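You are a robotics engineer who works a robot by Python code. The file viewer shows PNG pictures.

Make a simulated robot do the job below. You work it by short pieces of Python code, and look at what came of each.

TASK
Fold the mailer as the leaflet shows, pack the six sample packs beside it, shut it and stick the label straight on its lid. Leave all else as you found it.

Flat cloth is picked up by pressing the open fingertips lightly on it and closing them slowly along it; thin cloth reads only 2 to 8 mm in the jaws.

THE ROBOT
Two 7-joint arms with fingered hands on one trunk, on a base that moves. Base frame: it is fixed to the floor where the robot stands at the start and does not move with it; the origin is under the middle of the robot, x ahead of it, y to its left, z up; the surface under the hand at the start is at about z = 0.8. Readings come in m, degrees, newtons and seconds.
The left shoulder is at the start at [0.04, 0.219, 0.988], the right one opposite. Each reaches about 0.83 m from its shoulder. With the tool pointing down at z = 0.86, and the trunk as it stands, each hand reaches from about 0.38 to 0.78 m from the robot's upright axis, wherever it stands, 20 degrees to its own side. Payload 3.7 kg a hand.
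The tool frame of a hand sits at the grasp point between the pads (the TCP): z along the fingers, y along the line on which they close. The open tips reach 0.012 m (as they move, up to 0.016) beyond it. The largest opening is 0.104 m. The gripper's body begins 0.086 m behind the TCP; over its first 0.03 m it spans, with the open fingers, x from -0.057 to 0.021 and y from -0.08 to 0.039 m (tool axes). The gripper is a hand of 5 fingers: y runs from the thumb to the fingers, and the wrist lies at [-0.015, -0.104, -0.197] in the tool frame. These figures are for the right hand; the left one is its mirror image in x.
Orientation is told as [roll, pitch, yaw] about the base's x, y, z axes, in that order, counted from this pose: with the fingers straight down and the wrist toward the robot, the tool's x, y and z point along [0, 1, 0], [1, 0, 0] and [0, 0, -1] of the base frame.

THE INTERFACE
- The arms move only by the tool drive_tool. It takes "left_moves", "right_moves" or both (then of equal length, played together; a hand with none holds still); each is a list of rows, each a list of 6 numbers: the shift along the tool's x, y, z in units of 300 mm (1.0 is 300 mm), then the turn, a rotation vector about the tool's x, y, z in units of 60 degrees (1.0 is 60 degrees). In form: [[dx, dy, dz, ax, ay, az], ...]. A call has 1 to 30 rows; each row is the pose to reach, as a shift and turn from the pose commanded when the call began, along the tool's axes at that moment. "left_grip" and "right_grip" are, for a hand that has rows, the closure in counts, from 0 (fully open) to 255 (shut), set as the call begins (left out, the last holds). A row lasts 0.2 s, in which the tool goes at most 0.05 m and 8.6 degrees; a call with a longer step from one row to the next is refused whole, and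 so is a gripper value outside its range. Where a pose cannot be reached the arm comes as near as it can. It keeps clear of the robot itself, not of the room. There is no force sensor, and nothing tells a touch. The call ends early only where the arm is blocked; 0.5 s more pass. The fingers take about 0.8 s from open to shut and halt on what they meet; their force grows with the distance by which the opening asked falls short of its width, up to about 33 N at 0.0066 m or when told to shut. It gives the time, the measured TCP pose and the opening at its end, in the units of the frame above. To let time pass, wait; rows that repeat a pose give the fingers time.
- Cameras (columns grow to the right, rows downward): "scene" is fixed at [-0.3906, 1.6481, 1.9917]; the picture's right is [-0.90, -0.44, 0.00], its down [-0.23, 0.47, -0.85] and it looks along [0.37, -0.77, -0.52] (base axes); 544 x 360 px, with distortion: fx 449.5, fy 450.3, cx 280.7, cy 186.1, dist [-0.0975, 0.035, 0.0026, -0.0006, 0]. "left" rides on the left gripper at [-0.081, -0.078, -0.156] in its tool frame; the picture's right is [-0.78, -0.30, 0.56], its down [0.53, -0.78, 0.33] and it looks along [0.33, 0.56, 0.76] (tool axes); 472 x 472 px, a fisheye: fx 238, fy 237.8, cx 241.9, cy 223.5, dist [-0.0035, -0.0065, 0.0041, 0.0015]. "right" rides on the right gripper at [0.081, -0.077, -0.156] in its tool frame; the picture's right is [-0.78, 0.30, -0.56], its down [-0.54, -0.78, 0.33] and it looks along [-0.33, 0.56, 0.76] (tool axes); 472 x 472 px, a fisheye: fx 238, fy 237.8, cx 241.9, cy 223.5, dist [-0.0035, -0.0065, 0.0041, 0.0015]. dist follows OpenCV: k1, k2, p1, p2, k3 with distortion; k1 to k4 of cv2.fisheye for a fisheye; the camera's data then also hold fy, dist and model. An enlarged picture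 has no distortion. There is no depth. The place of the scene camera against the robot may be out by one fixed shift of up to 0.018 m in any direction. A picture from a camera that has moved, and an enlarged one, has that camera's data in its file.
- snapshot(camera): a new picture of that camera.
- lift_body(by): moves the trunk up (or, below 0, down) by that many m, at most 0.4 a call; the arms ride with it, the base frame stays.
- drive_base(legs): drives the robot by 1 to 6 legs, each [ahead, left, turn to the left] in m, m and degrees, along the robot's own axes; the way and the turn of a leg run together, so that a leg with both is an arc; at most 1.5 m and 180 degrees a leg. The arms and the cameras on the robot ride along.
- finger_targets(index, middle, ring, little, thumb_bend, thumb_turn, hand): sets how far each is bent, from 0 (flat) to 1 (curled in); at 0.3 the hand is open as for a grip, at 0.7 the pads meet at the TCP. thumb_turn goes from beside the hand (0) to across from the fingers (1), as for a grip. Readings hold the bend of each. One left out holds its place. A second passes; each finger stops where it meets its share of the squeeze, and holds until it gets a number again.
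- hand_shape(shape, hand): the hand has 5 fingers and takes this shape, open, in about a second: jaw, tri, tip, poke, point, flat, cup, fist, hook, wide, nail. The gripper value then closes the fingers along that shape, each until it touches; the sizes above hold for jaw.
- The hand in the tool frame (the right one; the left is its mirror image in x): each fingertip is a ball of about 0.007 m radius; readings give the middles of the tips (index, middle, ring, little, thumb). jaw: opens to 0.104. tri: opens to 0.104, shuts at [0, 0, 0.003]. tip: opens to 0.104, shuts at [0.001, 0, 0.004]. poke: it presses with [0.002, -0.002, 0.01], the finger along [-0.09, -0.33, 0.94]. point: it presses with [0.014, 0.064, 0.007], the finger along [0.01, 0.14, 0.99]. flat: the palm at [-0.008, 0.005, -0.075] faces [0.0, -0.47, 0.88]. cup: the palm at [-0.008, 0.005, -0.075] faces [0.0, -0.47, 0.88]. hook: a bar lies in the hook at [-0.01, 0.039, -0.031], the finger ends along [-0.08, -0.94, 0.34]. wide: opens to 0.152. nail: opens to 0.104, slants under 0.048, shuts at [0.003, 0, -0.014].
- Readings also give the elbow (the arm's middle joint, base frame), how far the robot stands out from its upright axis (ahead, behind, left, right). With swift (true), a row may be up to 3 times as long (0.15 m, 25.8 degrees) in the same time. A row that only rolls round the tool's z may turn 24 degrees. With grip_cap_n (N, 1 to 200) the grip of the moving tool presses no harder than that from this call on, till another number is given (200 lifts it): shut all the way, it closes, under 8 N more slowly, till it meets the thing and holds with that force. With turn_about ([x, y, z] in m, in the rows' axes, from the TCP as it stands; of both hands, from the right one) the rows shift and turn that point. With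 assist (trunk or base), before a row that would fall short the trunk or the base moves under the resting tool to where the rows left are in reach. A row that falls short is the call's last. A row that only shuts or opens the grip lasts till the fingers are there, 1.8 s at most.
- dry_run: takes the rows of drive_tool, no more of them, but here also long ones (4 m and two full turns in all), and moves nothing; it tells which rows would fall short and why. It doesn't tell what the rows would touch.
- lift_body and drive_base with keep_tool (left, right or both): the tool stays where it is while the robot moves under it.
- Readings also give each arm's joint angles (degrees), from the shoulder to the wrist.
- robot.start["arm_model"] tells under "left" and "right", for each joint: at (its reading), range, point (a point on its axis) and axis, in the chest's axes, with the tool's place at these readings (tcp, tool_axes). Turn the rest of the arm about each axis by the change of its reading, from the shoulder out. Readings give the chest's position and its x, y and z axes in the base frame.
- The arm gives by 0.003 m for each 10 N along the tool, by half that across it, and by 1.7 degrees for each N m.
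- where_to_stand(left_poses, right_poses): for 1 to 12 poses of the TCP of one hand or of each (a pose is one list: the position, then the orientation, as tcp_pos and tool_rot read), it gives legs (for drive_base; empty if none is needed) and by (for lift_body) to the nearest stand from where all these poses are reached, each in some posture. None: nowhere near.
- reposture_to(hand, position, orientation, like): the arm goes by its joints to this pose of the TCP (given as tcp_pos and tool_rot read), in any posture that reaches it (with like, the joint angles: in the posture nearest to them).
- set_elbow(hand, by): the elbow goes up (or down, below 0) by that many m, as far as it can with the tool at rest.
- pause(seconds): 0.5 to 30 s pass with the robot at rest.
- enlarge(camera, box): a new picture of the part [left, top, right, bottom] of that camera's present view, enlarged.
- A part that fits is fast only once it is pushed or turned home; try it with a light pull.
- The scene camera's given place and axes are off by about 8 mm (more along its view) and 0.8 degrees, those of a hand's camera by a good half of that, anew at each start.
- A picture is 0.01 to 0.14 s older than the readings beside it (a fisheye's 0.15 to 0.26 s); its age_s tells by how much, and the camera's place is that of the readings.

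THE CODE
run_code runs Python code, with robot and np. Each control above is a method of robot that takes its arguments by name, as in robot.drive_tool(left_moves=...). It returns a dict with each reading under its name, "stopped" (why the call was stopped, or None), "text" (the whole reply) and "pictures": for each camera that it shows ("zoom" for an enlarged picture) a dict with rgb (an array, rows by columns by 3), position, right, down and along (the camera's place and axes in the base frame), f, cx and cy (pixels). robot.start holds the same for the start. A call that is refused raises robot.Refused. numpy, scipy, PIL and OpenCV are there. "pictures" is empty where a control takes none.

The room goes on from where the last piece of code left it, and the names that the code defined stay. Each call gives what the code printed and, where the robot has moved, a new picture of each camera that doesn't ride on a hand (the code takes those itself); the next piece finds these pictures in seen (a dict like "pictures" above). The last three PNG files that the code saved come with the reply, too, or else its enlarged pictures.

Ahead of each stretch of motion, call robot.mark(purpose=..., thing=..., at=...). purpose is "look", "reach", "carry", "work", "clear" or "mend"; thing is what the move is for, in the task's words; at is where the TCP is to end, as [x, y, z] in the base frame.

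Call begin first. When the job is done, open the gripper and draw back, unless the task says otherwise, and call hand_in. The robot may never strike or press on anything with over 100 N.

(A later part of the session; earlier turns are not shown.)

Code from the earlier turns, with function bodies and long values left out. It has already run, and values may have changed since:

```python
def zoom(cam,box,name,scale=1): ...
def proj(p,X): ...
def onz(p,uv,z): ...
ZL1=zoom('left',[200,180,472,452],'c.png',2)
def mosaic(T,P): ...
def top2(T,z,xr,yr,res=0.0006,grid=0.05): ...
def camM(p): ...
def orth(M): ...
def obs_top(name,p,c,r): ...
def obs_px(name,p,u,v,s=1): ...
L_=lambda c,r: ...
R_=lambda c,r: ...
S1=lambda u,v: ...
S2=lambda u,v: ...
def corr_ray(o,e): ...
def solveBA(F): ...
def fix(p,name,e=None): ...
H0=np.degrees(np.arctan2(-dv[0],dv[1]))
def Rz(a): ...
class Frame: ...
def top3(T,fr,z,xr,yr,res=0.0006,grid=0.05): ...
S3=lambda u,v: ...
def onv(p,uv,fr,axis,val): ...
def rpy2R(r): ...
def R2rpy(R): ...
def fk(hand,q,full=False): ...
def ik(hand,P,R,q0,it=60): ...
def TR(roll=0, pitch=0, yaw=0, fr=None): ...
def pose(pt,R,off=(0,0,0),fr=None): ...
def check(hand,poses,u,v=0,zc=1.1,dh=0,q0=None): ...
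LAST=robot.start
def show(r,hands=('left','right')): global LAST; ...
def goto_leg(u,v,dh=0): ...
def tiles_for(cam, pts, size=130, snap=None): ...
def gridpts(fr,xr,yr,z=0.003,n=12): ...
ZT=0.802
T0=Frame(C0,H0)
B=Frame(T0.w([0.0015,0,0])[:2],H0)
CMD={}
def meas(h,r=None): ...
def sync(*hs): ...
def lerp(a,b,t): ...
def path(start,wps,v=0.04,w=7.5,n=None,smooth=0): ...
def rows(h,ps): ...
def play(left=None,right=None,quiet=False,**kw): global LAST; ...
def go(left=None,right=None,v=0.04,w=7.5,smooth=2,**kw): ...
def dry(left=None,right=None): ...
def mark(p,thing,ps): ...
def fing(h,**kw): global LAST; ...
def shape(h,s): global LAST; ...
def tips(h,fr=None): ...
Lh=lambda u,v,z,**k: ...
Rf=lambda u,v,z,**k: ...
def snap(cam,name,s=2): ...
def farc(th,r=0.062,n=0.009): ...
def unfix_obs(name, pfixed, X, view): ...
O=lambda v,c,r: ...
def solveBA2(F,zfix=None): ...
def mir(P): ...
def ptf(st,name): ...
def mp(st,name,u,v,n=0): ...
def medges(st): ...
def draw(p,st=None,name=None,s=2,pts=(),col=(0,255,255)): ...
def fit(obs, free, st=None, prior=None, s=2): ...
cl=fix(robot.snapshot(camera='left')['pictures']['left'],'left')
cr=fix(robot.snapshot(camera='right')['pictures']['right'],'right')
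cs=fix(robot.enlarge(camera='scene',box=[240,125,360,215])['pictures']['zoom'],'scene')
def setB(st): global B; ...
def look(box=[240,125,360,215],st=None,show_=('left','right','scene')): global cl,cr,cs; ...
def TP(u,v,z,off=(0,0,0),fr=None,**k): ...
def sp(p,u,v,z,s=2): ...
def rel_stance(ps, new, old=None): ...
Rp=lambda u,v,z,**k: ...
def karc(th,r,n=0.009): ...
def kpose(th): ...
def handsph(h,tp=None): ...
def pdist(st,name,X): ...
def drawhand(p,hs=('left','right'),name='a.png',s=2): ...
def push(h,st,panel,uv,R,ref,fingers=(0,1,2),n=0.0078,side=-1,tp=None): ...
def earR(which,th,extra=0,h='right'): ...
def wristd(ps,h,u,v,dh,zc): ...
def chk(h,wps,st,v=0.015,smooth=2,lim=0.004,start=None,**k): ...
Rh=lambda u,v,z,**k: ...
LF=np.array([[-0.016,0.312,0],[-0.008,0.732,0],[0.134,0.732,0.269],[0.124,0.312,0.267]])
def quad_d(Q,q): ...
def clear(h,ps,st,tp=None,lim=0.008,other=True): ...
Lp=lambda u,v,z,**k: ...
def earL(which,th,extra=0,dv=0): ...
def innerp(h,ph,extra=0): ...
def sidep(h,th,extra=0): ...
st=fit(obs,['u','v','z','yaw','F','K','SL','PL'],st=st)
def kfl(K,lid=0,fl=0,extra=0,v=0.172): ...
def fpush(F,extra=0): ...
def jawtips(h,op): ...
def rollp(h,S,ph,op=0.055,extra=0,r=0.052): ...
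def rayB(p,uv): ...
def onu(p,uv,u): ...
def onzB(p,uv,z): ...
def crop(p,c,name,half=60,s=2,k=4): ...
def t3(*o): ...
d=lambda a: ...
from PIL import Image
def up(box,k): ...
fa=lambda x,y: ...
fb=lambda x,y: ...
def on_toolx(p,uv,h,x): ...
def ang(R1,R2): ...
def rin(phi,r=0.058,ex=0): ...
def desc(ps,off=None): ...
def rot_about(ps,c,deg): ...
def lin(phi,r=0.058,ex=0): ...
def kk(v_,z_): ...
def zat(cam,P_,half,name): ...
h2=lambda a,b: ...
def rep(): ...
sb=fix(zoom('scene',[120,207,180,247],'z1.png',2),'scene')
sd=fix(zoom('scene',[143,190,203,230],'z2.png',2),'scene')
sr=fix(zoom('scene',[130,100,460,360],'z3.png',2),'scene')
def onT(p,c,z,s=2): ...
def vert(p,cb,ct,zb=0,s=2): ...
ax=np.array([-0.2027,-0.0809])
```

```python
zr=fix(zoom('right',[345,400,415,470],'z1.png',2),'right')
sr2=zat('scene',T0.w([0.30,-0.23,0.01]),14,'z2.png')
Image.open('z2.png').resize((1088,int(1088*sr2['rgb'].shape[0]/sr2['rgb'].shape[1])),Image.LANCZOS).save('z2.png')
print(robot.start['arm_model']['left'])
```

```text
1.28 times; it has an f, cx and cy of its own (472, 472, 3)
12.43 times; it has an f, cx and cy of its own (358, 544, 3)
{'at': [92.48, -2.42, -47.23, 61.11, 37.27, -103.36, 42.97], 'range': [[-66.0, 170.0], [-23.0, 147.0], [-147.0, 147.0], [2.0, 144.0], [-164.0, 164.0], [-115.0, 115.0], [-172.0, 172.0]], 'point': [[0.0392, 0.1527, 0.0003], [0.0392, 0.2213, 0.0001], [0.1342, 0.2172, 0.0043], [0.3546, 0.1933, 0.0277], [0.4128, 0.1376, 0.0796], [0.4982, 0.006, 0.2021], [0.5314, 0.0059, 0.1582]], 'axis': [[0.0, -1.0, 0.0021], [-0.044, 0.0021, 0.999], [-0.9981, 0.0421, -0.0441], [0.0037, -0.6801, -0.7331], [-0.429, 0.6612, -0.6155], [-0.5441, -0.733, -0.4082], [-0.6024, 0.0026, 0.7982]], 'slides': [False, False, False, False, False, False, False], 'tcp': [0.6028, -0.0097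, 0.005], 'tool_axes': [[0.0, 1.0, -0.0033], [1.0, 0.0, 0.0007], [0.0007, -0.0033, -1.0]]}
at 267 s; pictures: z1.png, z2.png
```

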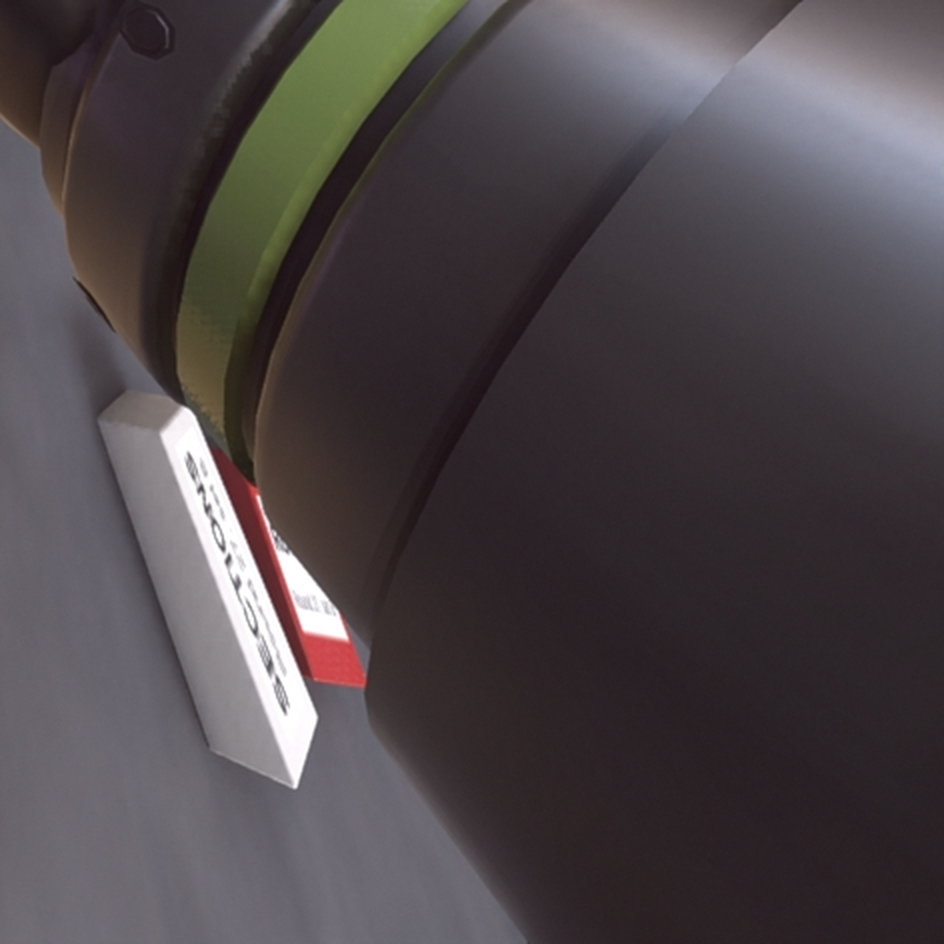

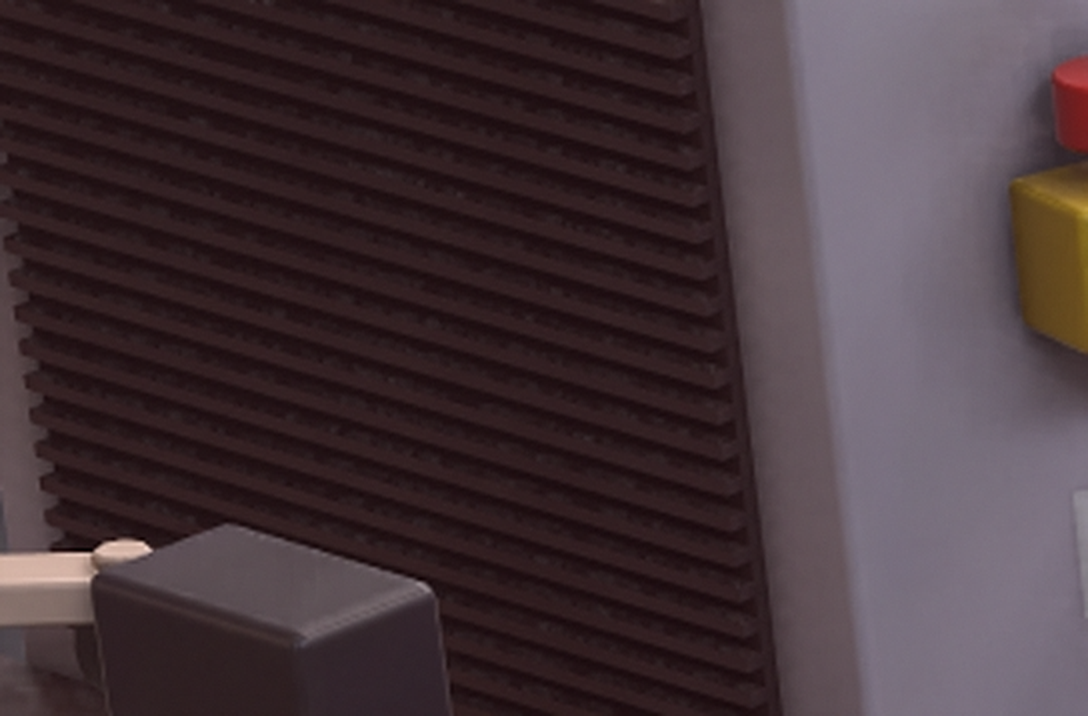

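```python
sr2=fix(zoom('scene',[255,134,291,158],'z2.png',2),'scene')
print('white',vert(zr,(212,748),(296,789)),vert(zr,(100,418),(160,432)))
for c in [(296,789),(318,718),(160,432),(190,410),(130,392)]: print(onT(zr,c,0.024).round(4))
```

```text
14.60 times; it has an f, cx and cy of its own (358, 544, 3)
white (array([ 0.2431, -0.2664,  0.    ]), np.float64(0.0215)) (array([ 0.2256, -0.201 ,  0.    ]), np.float64(0.021))
[ 0.2368 -0.2658  0.024 ]
[ 0.2711 -0.2561  0.024 ]
[ 0.2182 -0.2014  0.024 ]
[ 0.2507 -0.194   0.024 ]
[ 0.2033 -0.1932  0.024 ]
at 267 s; pictures: z2.png
```

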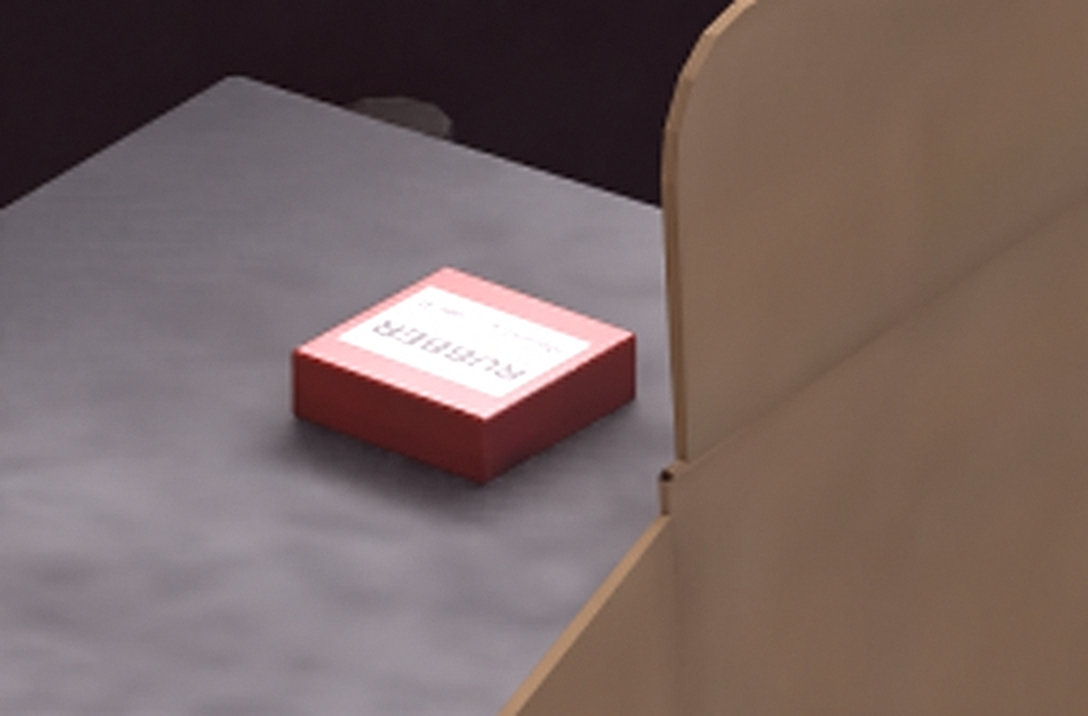

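```python
print('red',vert(sr2,(484,485),(485,419)),vert(sr2,(294,417),(293,351)),vert(sr2,(635,399),(635,334)))
for c in [(485,419),(293,351),(447,266),(635,334)]: print(onT(sr2,c,0.0165).round(4))
for c in [(316,680),(366,688)]: print('red from right cam',onT(zr,c,0.0165).round(4))
print(LF)
```

```text
red (array([ 0.3089, -0.2065,  0.    ]), np.float64(0.0145)) (array([ 0.3575, -0.2085,  0.    ]), np.float64(0.015)) (array([ 0.3063, -0.2552,  0.    ]), np.float64(0.0145))
[ 0.3066 -0.2038  0.0165]
[ 0.3555 -0.2058  0.0165]
[ 0.353  -0.2551  0.0165]
[ 0.3041 -0.2521  0.0165]
red from right cam [ 0.3013 -0.2521  0.0165]
red from right cam [ 0.3462 -0.2545  0.0165]
[[-0.016  0.312  0.   ]
 [-0.008  0.732  0.   ]
 [ 0.134  0.732  0.269]
 [ 0.124  0.312  0.267]]
at 267 s; pictures: none, as the robot has not moved
```

```python
Ru=kk(-0.1245,0.057)
tgt=(Ru[0]+T0.R@np.array([0.113,0.017,0]),Ru[1])
mark('carry','mailer',tgt)
play(right=path(CMD['right'],[Ru],n=2))
x0,y0,h0=LAST['robot x, y, heading']; o0=T0.l([x0,y0,0]); print(o0,h0-H0)
leg=goto_leg(o0[0]+0.113,o0[1]+0.017,h0-H0); print(leg)
old={h:meas(h) for h in ('left','right')}
LAST=robot.drive_base(legs=[leg]); show(LAST)
x1,y1,h1=LAST['robot x, y, heading']
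def ride(ps,a,b):
    Q=Rz(b[2]-a[2]); return (np.array([b[0],b[1],0])+Q@(ps[0]-np.array([a[0],a[1],0])),Q@ps[1])
for h in CMD: CMD[h]=ride(CMD[h],(x0,y0,h0),(x1,y1,h1))
c=T0.l(ride((T0.w([st['u'],st['v']+0.002,0]),np.eye(3)),(x0,y0,h0),(x1,y1,h1))[0]); st['u'],st['v']=c[:2]; st['yaw']+=h1-h0; st['PR']=88; st['IR']=92; setB(st); print(st)
rep(); look([230,115,350,205],st)
```

```text
t 267.7 stopped: None | base [-0.2027, -0.0807, -13.9] chest z 1.1299
  right tcp(T) [-0.0775 -0.0936  0.0556] rpy(T) [ -0.2 -14.8  89.8] w 0.0452 fingers q [ 69  32 -73  70 120 -65 -71] elb [-0.33 -0.37  0.23]
   off cmd(T) [ 0.0014 -0.0042 -0.0014] 0.5 deg
[-0.5969  0.0189 -0.802 ] -4.587885646298258
[0.11127812801618822, 0.02598419183297417, 0.0]
t 272.6 stopped: None | base [-0.0872, -0.0799, -14.2] chest z 1.1292
  left tcp(T) [ 0.0209 -0.0055 -0.0003] rpy(T) [ -0.1 -15.2 -89.9] w 0.0449 fingers q [ 55  26 -64  78  98 -54 -54] elb [-0.17  0.36  0.17]
  right tcp(T) [ 0.0355 -0.0738  0.0567] rpy(T) [  0.  -14.9  89.9] w 0.0449 fingers q [ 69  32 -73  70 120 -65 -71] elb [-0.22 -0.36  0.24]
{'u': np.float64(0.030717274303340363), 'v': np.float64(0.0486438574683662), 'z': 0, 'yaw': 1.100000000000001, 'pitch': 0, 'roll': 0, 'F': 89, 'K': 87.5, 'lid': 1, 'tuck': 0.0, 'eFL': 90, 'eKL': 90, 'flL': 4, 'SL': 90, 'PL': 88, 'IL': 92, 'eFR': 89, 'eKR': 89, 'flR': 0.0, 'SR': 90, 'PR': 88, 'IR': 92}
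left tips [[-0.0176 -0.1105  0.0118]
 [-0.0064 -0.11    0.0108]
 [ 0.0158 -0.1098  0.0149]
 [ 0.0352 -0.1038  0.033 ]
 [-0.0518 -0.0958  0.0601]] off [-0.0017  0.0035 -0.0002] [0.31, 0.31, 0.31, 0.32, 0.34, 0.2]
right tips [[-0.003  -0.1421  0.1113]
 [ 0.0113 -0.1447  0.1121]
 [ 0.0259 -0.1482  0.1156]
 [ 0.0395 -0.1506  0.1197]
 [ 0.0026 -0.1337  0.0517]] off [ 0.0011 -0.0011 -0.0003] [1.0, 1.0, 1.0, 1.0, 0.36, 1.0]
at 273 s; pictures: scene, a.png, b.png, c.png
```

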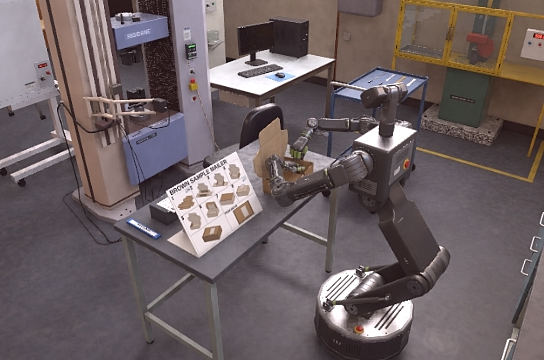

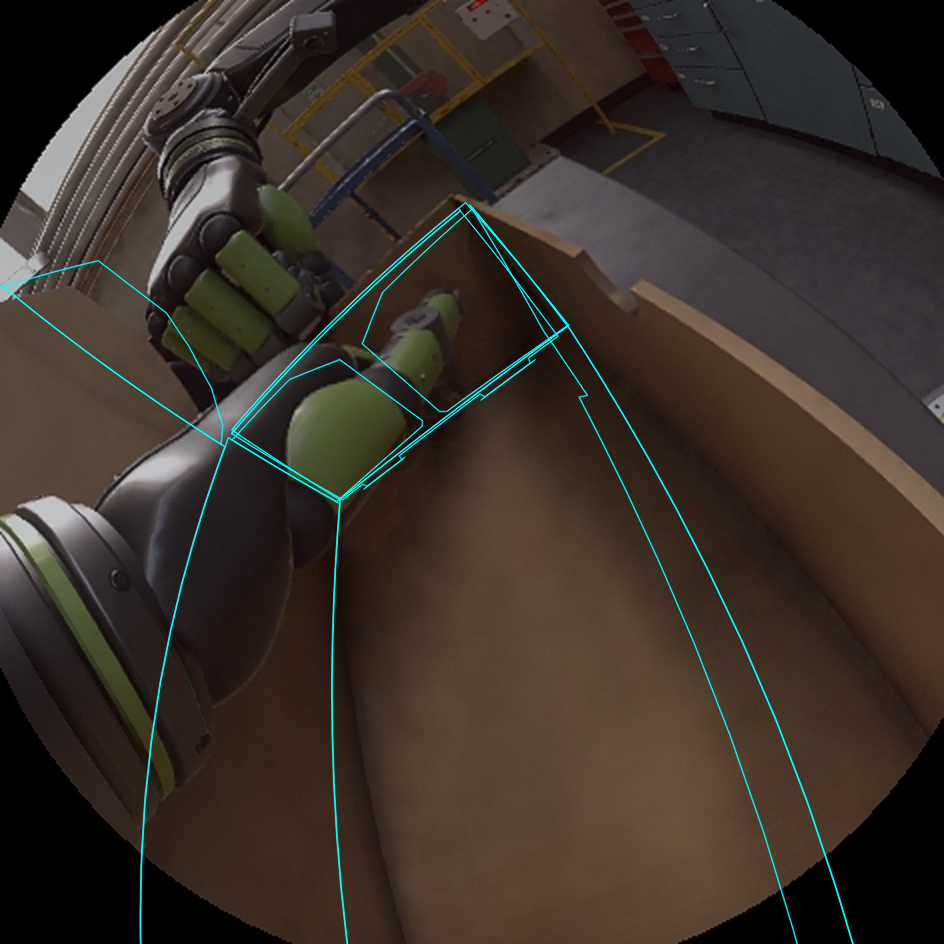

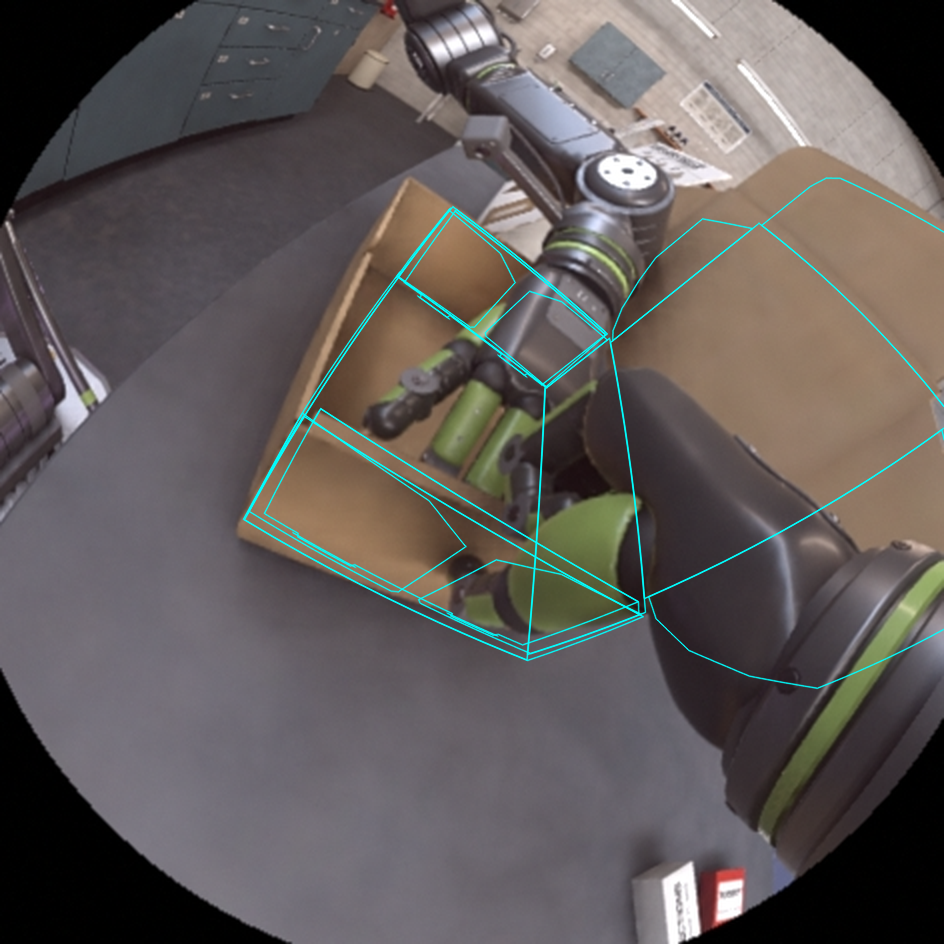

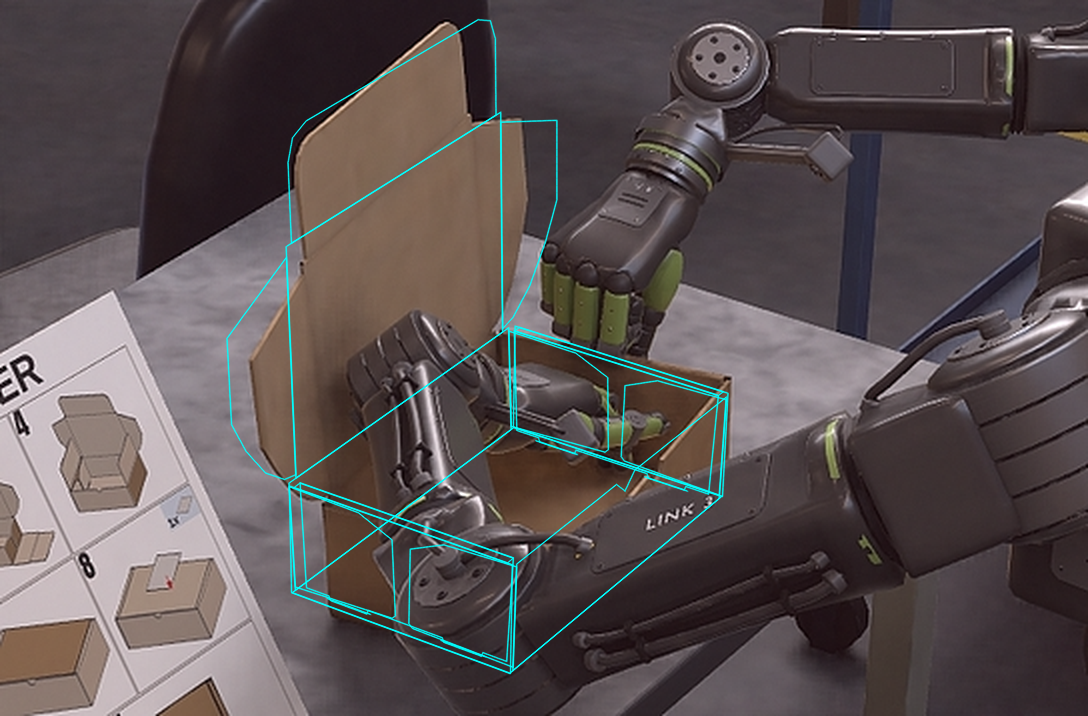

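```python
obs=[(cr,(238,535),'base',-0.083,-0.130),(cr,(410,178),'SL',-0.0825,0.207),(cs,(330,617),'base',0.083,0.130),(cs,(731,379),'SR',-0.0825,-0.207),
(cs,(303,262),'lid',0.319,0.118),(cs,(250,360),'flL',0.288,0.186),(cs,(522,120),'flR',0.288,-0.186),(cl,(455,196),'SR',-0.0825,-0.207),(cl,(584,251),'F',-0.159,-0.011),(cl,(643,282),'F',-0.159,0.011)]
st=fit(obs,['u','v','yaw','lid'],st); setB(st)
print(st); rep(); draw(cs,st,'c.png'); draw(cr,st,'b.png');
```

```text
{'u': '0.0128+-0.0004', 'v': '0.0475+-0.0006', 'yaw': '9.1+-0.1', 'lid': '-4.9+-0.3'}
res mm [3.6 4.1 1.  5.  2.7 5.1 2.7 2.6 2.3 2.1]
{'u': np.float64(0.012788971110907191), 'v': np.float64(0.047472329299458306), 'z': 0, 'yaw': np.float64(9.147233685581561), 'pitch': 0, 'roll': 0, 'F': 89, 'K': 87.5, 'lid': np.float64(-4.873529669882508), 'tuck': 0.0, 'eFL': 90, 'eKL': 90, 'flL': 4, 'SL': 90, 'PL': 88, 'IL': 92, 'eFR': 89, 'eKR': 89, 'flR': 0.0, 'SR': 90, 'PR': 88, 'IR': 92}
left tips [[-0.015  -0.1086  0.0118]
 [-0.0038 -0.1097  0.0108]
 [ 0.0182 -0.1126  0.0149]
 [ 0.0382 -0.1094  0.033 ]
 [-0.0468 -0.0893  0.0601]] off [-0.0012  0.0037 -0.0002] [0.31, 0.31, 0.31, 0.32, 0.34, 0.2]
right tips [[-0.005  -0.142   0.1113]
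 [ 0.0089 -0.1465  0.1121]
 [ 0.0228 -0.1521  0.1156]
 [ 0.0359 -0.1563  0.1197]
 [ 0.0017 -0.1344  0.0517]] off [ 0.0009 -0.0013 -0.0003] [1.0, 1.0, 1.0, 1.0, 0.36, 1.0]
at 273 s; pictures: c.png, b.png
```

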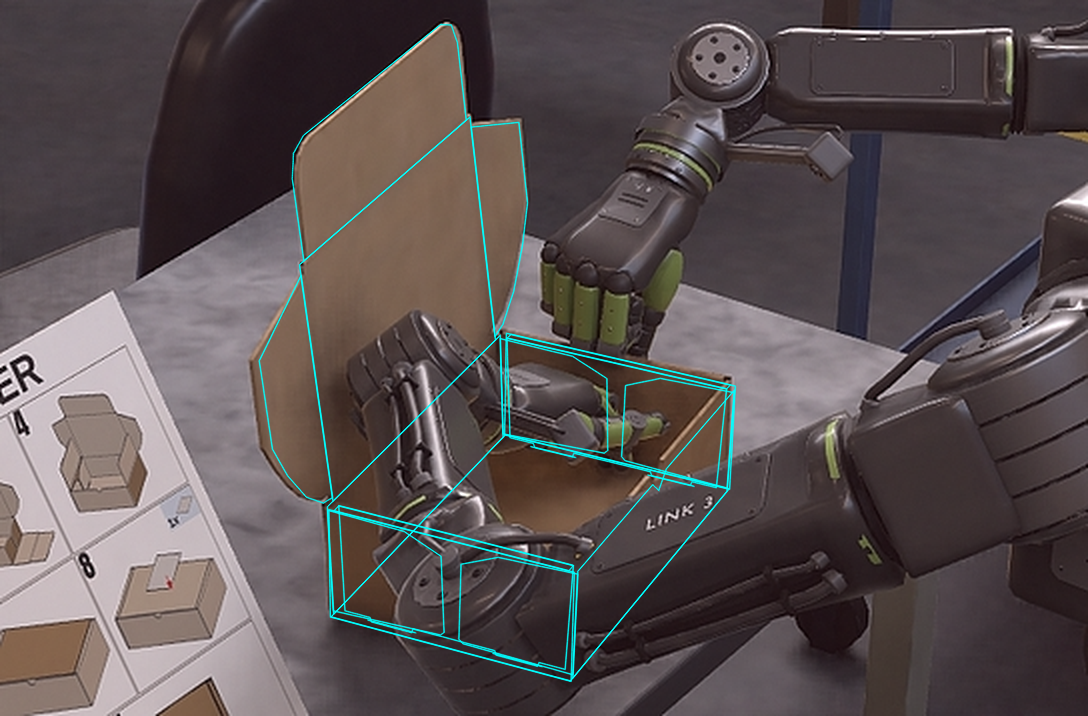

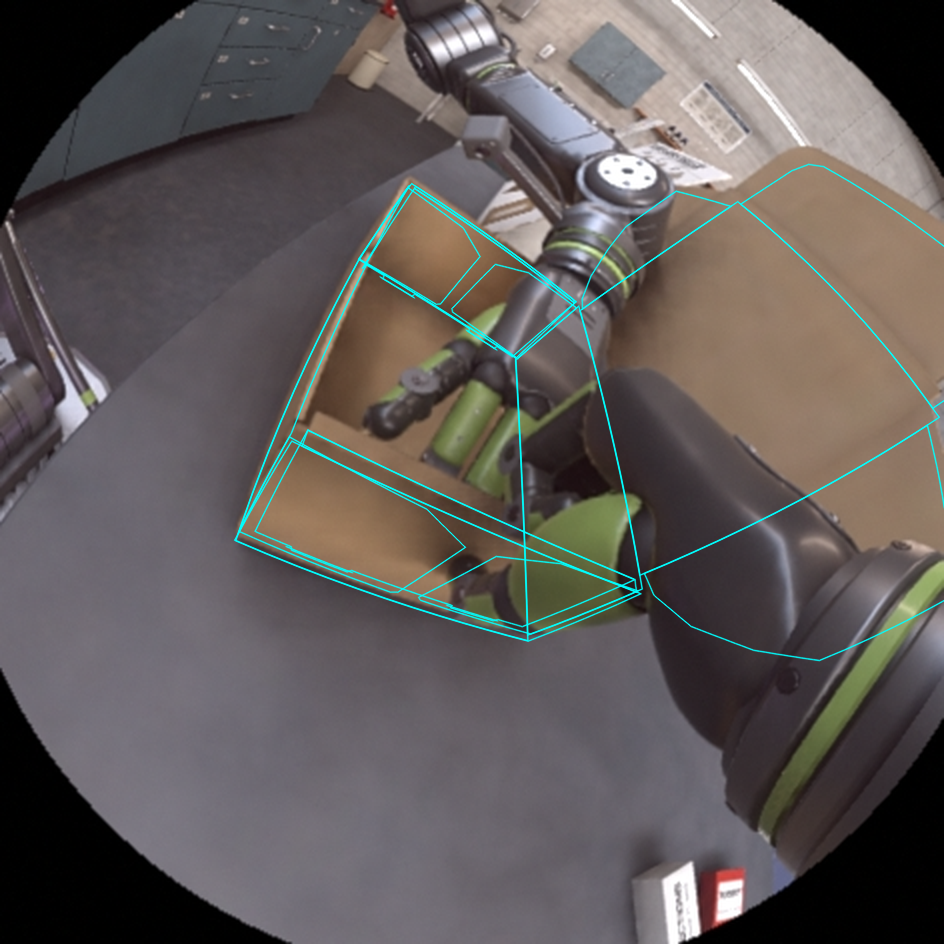

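```python
found=[]
def scan(n,o,dep=0):
    if isinstance(o,dict):
        if 'rgb' in o and 'position' in o:
            try:
                X=T0.w([0.25,0.32,0.01]); dv=X-np.array(o['position'])
                if dv@np.array(o['along'])>0.3*np.linalg.norm(dv):
                    q=np.array(proj(o,X)).ravel(); H,W=np.asarray(o['rgb']).shape[:2]
                    if 0<q[0]<W and 0<q[1]<H: found.append((n,o,q,T0.l(o['position']).round(2),round(o['f'])))
            except Exception as e: pass
        elif dep<3:
            for k,v in list(o.items()): scan(n+'.'+str(k),v,dep+1)
for n,o in list(globals().items()):
    if not n.startswith('__'): scan(n,o)
scan('start',robot.start)
for f in found: print(f[0],f[2].round(),f[3],f[4])
import glob; print(glob.glob('*.png'))
```

```text
seen.scene [225. 190.] [-1.06  1.69  1.19] 450
r.pictures.left [170. 458.] [-0.17  0.14  0.21] 238
PL [245. 273.] [0.13 0.12 0.34] 238
PR [76. 38.] [-0.08 -0.15  0.33] 238
PS [225. 190.] [-1.06  1.69  1.19] 450
ZL1 [57. 96.] [0.13 0.12 0.34] 194
PSf [218. 191.] [-1.06  1.7   1.2 ] 450
pl [110. 196.] [-0.12 -0.01  0.17] 238
pr [155.   3.] [-0.24  0.03  0.2 ] 238
cr [317. 192.] [-0.05 -0.18  0.19] 238
s1 [421. 142.] [-1.06  1.7   1.2 ] 1221
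s2 [232. 134.] [-1.06  1.7   1.2 ] 584
sr [167. 125.] [-1.06  1.7   1.2 ] 606
start.pictures.scene [225. 190.] [-1.06  1.69  1.19] 450
start.pictures.right [76. 38.] [-0.08 -0.15  0.33] 238
start.pictures.left [245. 273.] [0.13 0.12 0.34] 238
['r.png', 'a.png', 'c.png', 'z3.png', 'z1.png', 'l.png', 'z4.png', 'z5.png', 'z2.png', 'b.png']
at 273 s; pictures: none, as the robot has not moved
```

```python
PLf=fix(robot.start['pictures']['left'],'left')
im=Image.fromarray(np.asarray(PLf['rgb']).astype(np.uint8)).crop((170,190,350,370)).resize((1080,1080),Image.LANCZOS); im.save('z1.png')
draw(ZL1,None,'z2.png');
```

```text
at 273 s; pictures: z1.png, z2.png
```

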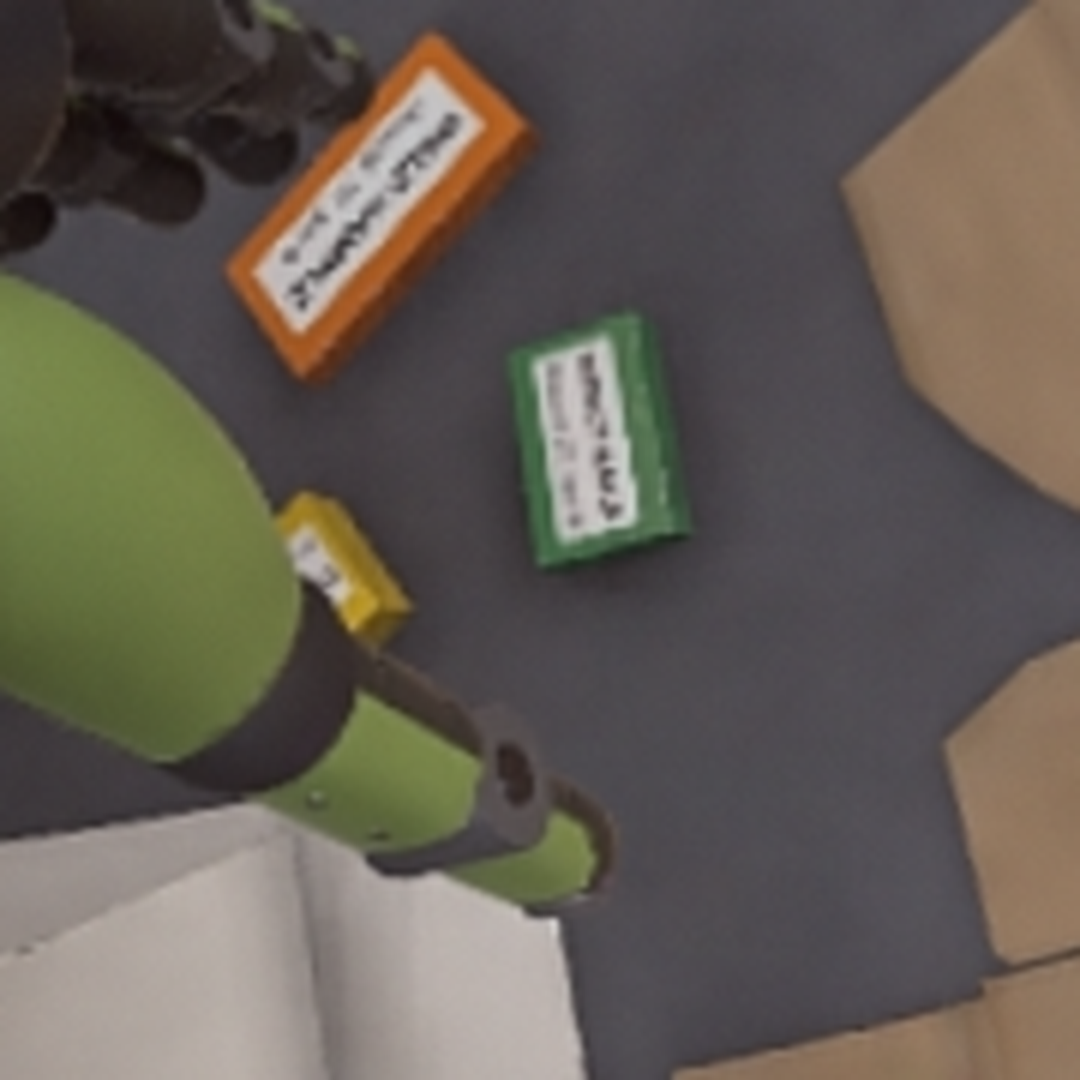

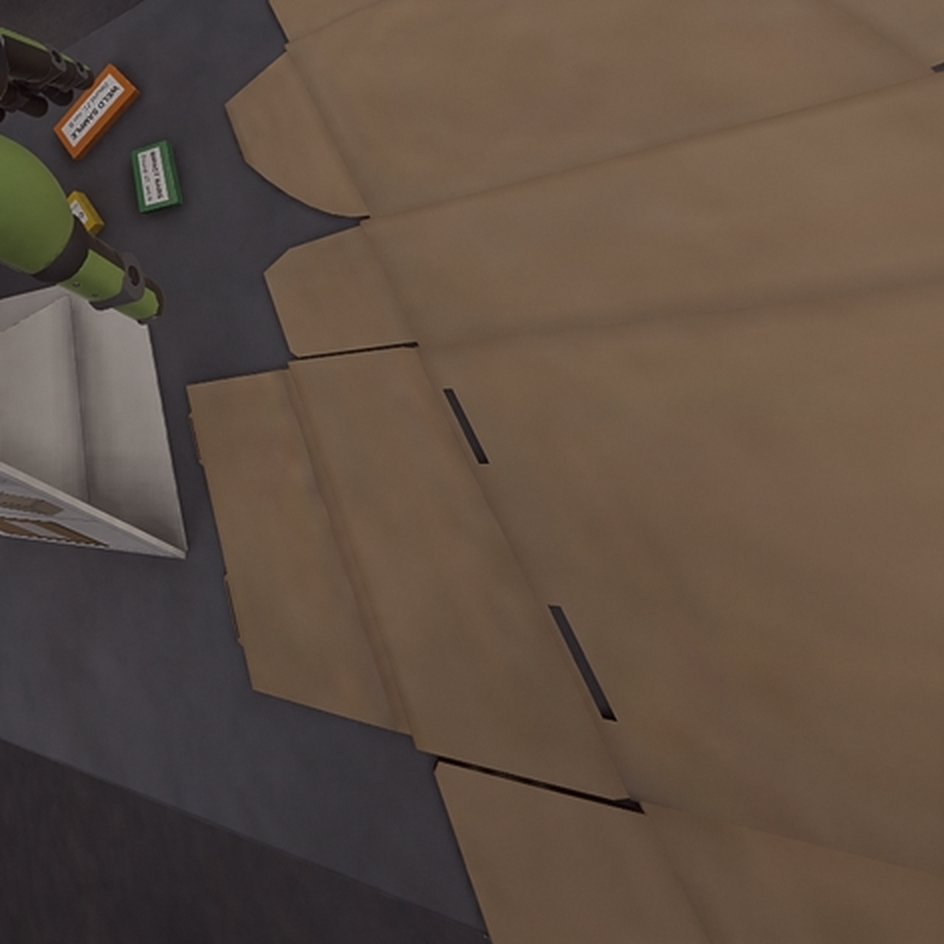

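```python
def c6(c): return ((c[0]+.5)/6-.5+170,(c[1]+.5)/6-.5+190)
def o6(c,z): return T0.l(onz(PLf,c6(c),ZT+z)).round(4)
print('green',vert(PLf,c6((692,535)),c6((662,545)),s=1),[o6(c,0.018) for c in [(505,355),(622,318),(662,545),(538,570)]])
print('orange',vert(PLf,c6((540,140)),c6((525,125)),s=1),[o6(c,0.016) for c in [(432,32),(525,125),(302,378),(224,270)]])
print('yellow',vert(PLf,c6((413,608)),c6((382,607)),s=1),[o6(c,0.018) for c in [(304,490),(382,607),(352,632)]])
print('foot',o6((555,920),0.003),o6((262,805),0.003))
```

```text
green (array([0.2159, 0.2533, 0.    ]), np.float64(0.015)) [array([0.2775, 0.2872, 0.018 ]), array([0.2737, 0.2506, 0.018 ]), array([0.2112, 0.2547, 0.018 ]), array([0.2158, 0.2905, 0.018 ])]
orange (array([0.3479, 0.2695, 0.    ]), np.float64(0.01)) [array([0.3927, 0.2899, 0.016 ]), array([0.3445, 0.266 , 0.016 ]), array([0.2981, 0.3585, 0.016 ]), array([0.3473, 0.3844, 0.016 ])]
yellow (array([0.222 , 0.3427, 0.    ]), np.float64(0.015)) [array([0.2621, 0.3622, 0.018 ]), array([0.2199, 0.3411, 0.018 ]), array([0.2155, 0.3527, 0.018 ])]
foot [0.1248 0.314  0.003 ] [0.1748 0.4072 0.003 ]
at 273 s; pictures: none, as the robot has not moved
```

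```python
def Tp(u,v,z,**k): return TP(u,v,z,fr=T0,**k)
def sh(ps,du=0,dv=0,dz=0,fr=None): return (ps[0]+(fr or B).R@np.array([du,dv,dz]),ps[1])
SA=(-0.37,-0.03,10)
Le=sh(meas('left'),-0.008,0.012,0.006); Re=sh(meas('right'),0,-0.012,0.008)
Lw=Tp(-0.105,0.29,0.115,yaw=-15,pitch=0); Rw=Tp(0.10,-0.26,0.11,yaw=15,pitch=3)
Lw0=rel_stance(Lw,SA); Rw0=rel_stance(Rw,SA)
print(T0.l(Lw0[0]),T0.l(Rw0[0]))
print('wrist',wristd(Lw,'left',*SA,1.225),wristd(Rw,'right',*SA,1.225))
Lu=sh(Le,dz=0.095); Ru=sh(Re,dz=0.095)
for dz in (0,0.03,0.06,0.095): print(dz,clear('left',sh(Le,dz=dz),st,other=False),clear('right',sh(Re,dz=dz),st,other=False))
Lm=Tp(-0.06,0.10,0.115,yaw=-65,pitch=8)
chk('left',[Lm,Lw0],st,start=Lu,other=False,lim=0.01); chk('right',[Rw0],st,start=Ru,other=False,lim=0.01)
x,y,h=LAST['robot x, y, heading']; e=T0.w([SA[0],SA[1],0])
for t in np.linspace(0,1,5):
    b=(x+(e[0]-x)*t,y+(e[1]-y)*t,h+(H0+SA[2]-h)*t)
    print(t,clear('left',ride(Lw0,(x,y,h),b),st,tp=jawtips('left',0.104),other=False,lim=0.02),clear('right',ride(Rw0,(x,y,h),b),st,tp=jawtips('right',0.104),other=False,lim=0.02))
check('left',[Lw],SA[0],SA[1],1.225,SA[2],LAST['left_joint angles'])
check('right',[Rw,Tp(0.251,-0.229,0.015,yaw=15),Tp(0.332,-0.231,0.014,yaw=-3,pitch=3),TP(0.01,0.068,0.017),TP(-0.02,0,0.13)],SA[0],SA[1],1.225,SA[2],LAST['right_joint angles'])
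```

```text
[-0.1447  0.2796  0.115 ] [-0.0879 -0.3047  0.11  ]
wrist 0.24468566400742114 0.3186259985908687
0 ['base~f1 8'] ['SR~f1 7', 'PR~f1 7', 'IR~f1 7']
0.03 [] []
0.06 [] []
0.095 [] []
0.0 [] []
0.25 [] []
0.5 [] []
0.75 [] []
1.0 [] []
   left [ 27  91 -58 141  39 -41  45] err 0.000 0.0 elbow [-0.41  0.51  0.42]
   right [ 46  79 -69 125  37 -50  57] err 0.000 0.0 elbow [-0.18 -0.53  0.38]
   right [ 48  48 -63  79  46 -45  31] err 0.000 0.0 elbow [-0.08 -0.43  0.28]
   right [ 52  33 -57  57  33 -48  42] err 0.000 0.0 elbow [-0.05 -0.36  0.26]
   right [ 35   3 -73  97  -1 -93  74] err 0.000 0.0 elbow [-0.11 -0.2   0.17]
   right [  79   16 -100  123   39  -98  109] err 0.000 0.0 elbow [ 0.02 -0.25  0.36]
at 273 s; pictures: none, as the robot has not moved
```

```python
def lift(by,**k):
    global LAST; LAST=robot.lift_body(by=by,**k); sync(); show(LAST)
def drive(legs,**k):
    global LAST; LAST=robot.drive_base(legs=legs,**k); sync(); show(LAST)
    x,y,h=LAST['robot x, y, heading']; print('stance',T0.l([x,y,0])[:2].round(3),round(h-H0,1))
Lw=Tp(-0.09,0.30,0.10,yaw=-15,pitch=0); Lw0=rel_stance(Lw,SA)
mark('clear','mailer',sh(Re,dz=0.095))
play(left=path(CMD['left'],[Le],n=2),right=path(CMD['right'],[Re],n=2),quiet=True)
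lift(0.095)
mark('reach','white sample pack',Rw)
go(left=[Lm,Lw0],right=[Rw0])
shape('right','jaw'); 
drive([goto_leg(*SA)])
look([230,115,350,205],st)
```

```text
t 275.4 stopped: None | base [-0.0872, -0.0799, -14.2] chest z 1.2245
  left tcp(T) [0.0083 0.0059 0.101 ] rpy(T) [ -0.1 -15.1 -90. ] w 0.0459 fingers q [ 54  29 -64  83  97 -54 -52] elb [-0.18  0.37  0.27]
  right tcp(T) [ 0.0388 -0.0835  0.1609] rpy(T) [  0.  -15.1  89.9] w 0.0418 fingers q [ 70  33 -73  69 121 -67 -72] elb [-0.22 -0.36  0.33]
t 278.6 stopped: None | base [-0.0872, -0.0799, -14.2] chest z 1.2256
  left tcp(T) [-0.1293  0.2868  0.101 ] rpy(T) [ -0.1   0.  -29.8] w 0.0459 fingers q [ 30  89 -61 136  40 -39  42] elb [-0.38  0.57  0.41]
  right tcp(T) [-0.0882 -0.3056  0.1123] rpy(T) [ 0.  -3.3  0.1] w 0.0418 fingers q [ 57  80 -81 125  36 -48  60] elb [-0.43 -0.5   0.39]
   off cmd(T) [-0.0017  0.0014  0.001 ] 0.1 deg
   off cmd(T) [-0.0003 -0.0009  0.0023] 0.3 deg
right jaw bend [0.34, 0.37, 0.33, 0.39, 0.35, 0.99] 0.0911 
 [[ 0.0055  0.053   0.0042]
 [-0.0101  0.0503  0.0037]
 [-0.0264  0.0561  0.0009]
 [-0.0436  0.0478 -0.015 ]
 [-0.0003 -0.0575  0.0018]] None
t 281.4 stopped: None | base [0.012, -0.161, 1.2] chest z 1.2264
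  left tcp(T) [-0.0939  0.3025  0.1005] rpy(T) [ -0.1   0.1 -14.6] w 0.0459 fingers q [ 30  88 -61 136  40 -39  42] elb [-0.41  0.51  0.41]
  right tcp(T) [ 0.1016 -0.2565  0.1116] rpy(T) [-0.2 -3.1 15.3] w 0.1017 jaw q [ 58  80 -81 125  36 -49  60] elb [-0.17 -0.53  0.39]
stance [-0.372 -0.026] 10.5
at 281 s; pictures: scene, a.png, b.png, c.png
```

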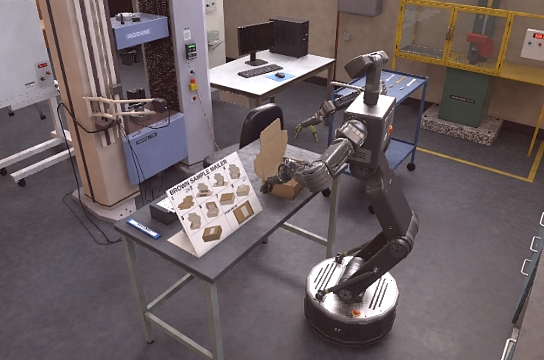

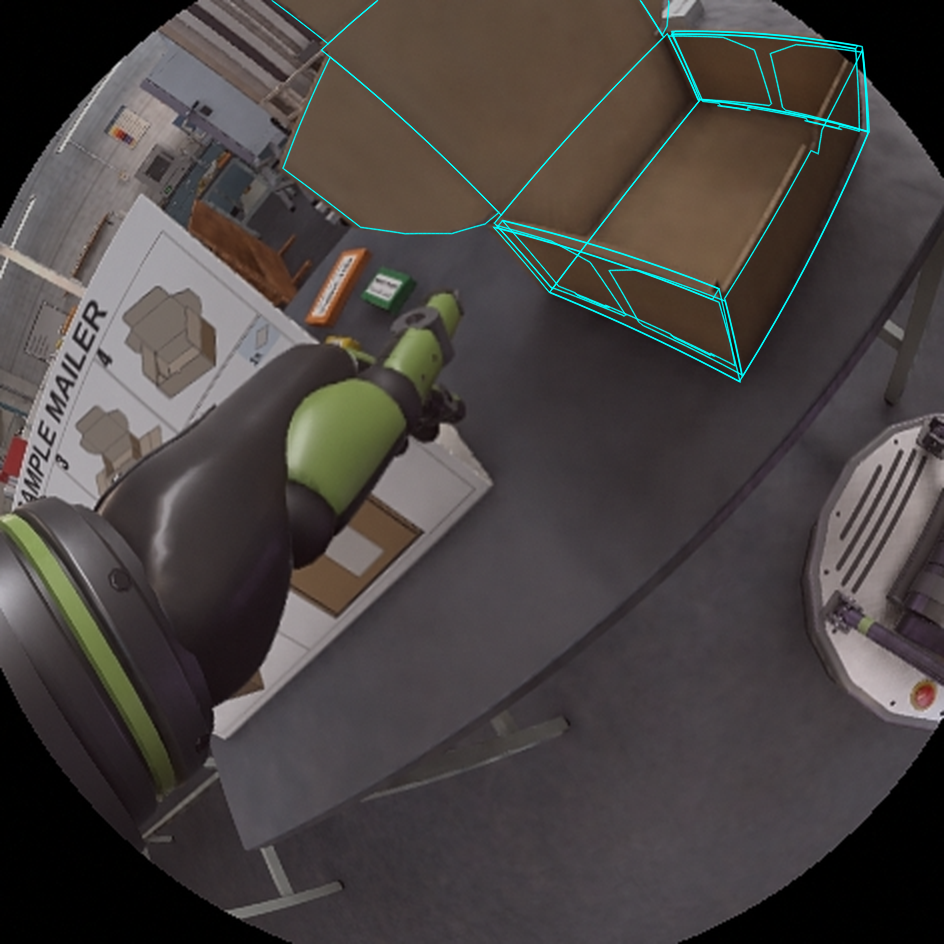

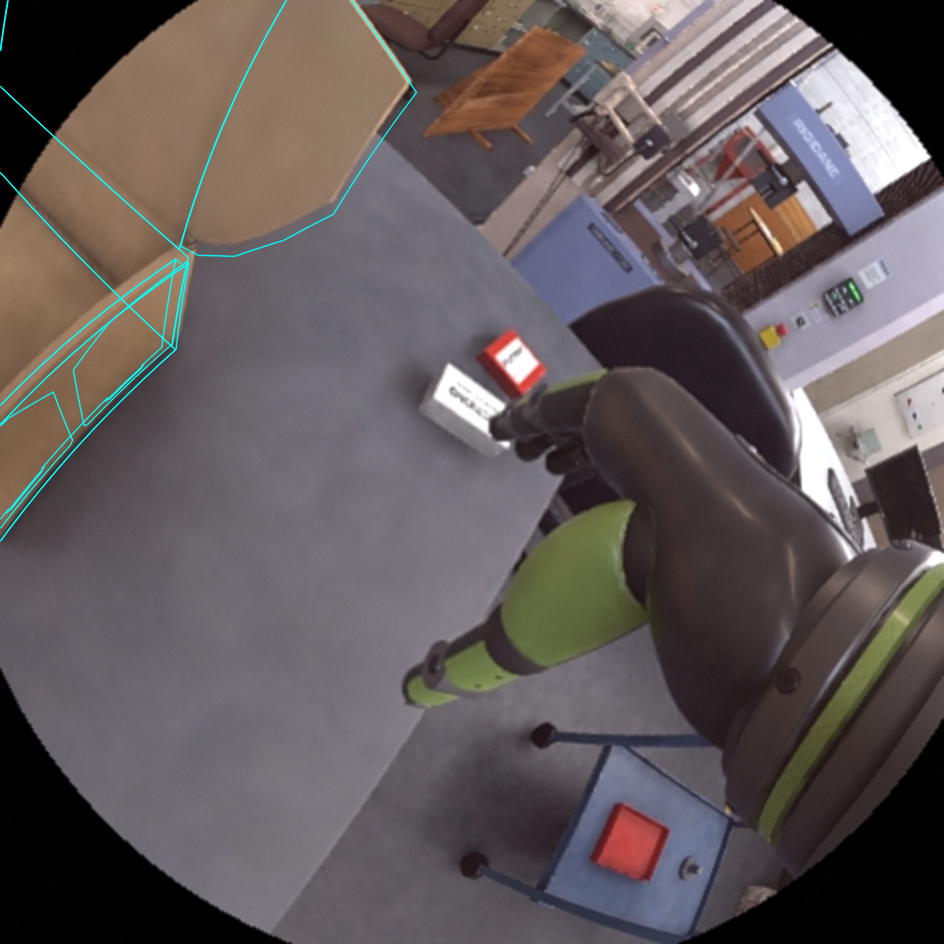

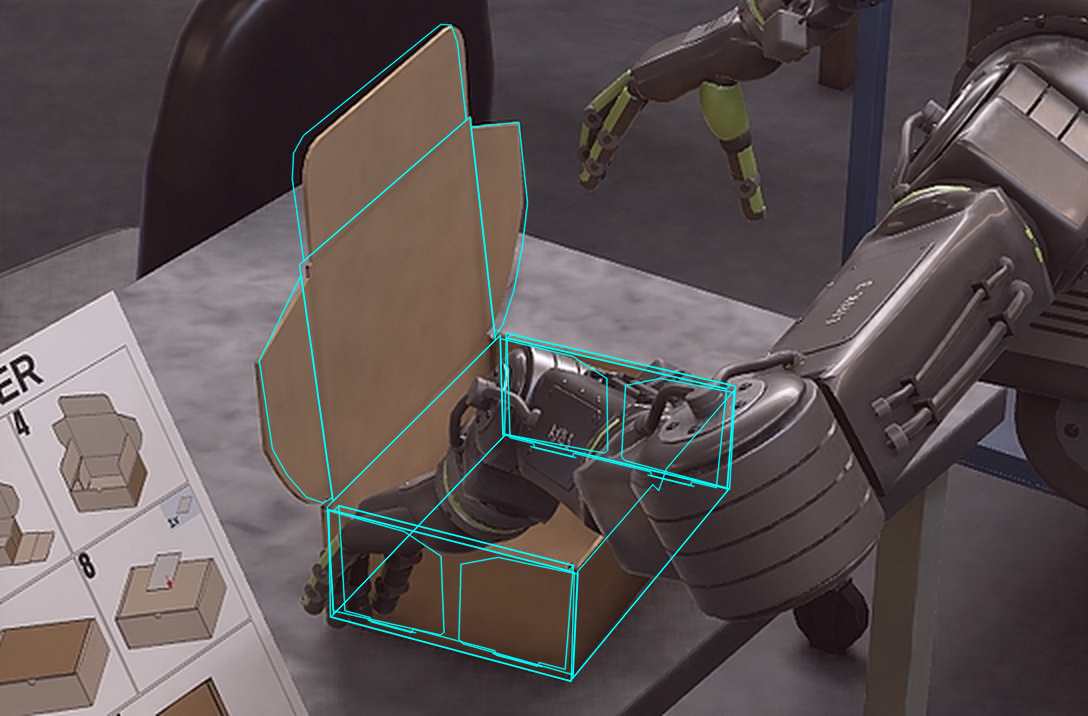

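```python
z1=zat('left',B.w([0.01,-0.12,0.03]),50,'z1.png')
z2=fix(zoom('right',[200,155,284,239],'z2.png',2),'right')
z3=fix(zoom('left',[140,112,220,192],'z3.png',2),'left')
```

```text
Traceback (most recent call last):
  File "code191", line 2, in <module>
    z1=zat('left',B.w([0.01,-0.12,0.03]),50,'z1.png')
  File "code159", line 9, in zat
    return fix(zoom(cam,[int(q_[0])-half,int(q_[1])-half,int(q_[0])+half,int(q_[1])+half],name),cam)
               ~~~~^^^^^^^^^^^^^^^^^^^^^^^^^^^^^^^^^^^^^^^^^^^^^^^^^^^^^^^^^^^^^^^^^^^^^^^^^^^^
  File "code2", line 3, in zoom
    r=robot.enlarge(camera=cam,box=box); p=r['pictures']['zoom']
Refused: -7 is not a number from 0 to 472
at 281 s; pictures: none, as the robot has not moved
```

```python
def zat(cam,P_,half,name,scale=1):
    p_={'left':cl,'right':cr}[cam]
    q_=np.clip(np.array(proj(p_,P_)).ravel(),half,472-half)
    return fix(zoom(cam,[int(q_[0])-half,int(q_[1])-half,int(q_[0])+half,int(q_[1])+half],name,scale),cam)
z1=zat('left',B.w([0.01,-0.12,0.03]),48,'z1.png',2)
z2=fix(zoom('right',[200,155,284,239],'z2.png',2),'right')
z3=fix(zoom('left',[140,112,220,192],'z3.png',2),'left')
```

```text
1.16 times; it has an f, cx and cy of its own (472, 472, 3)
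5.40 times; it has an f, cx and cy of its own (472, 472, 3)
4.81 times; it has an f, cx and cy of its own (472, 472, 3)
at 281 s; pictures: z1.png, z2.png, z3.png
```

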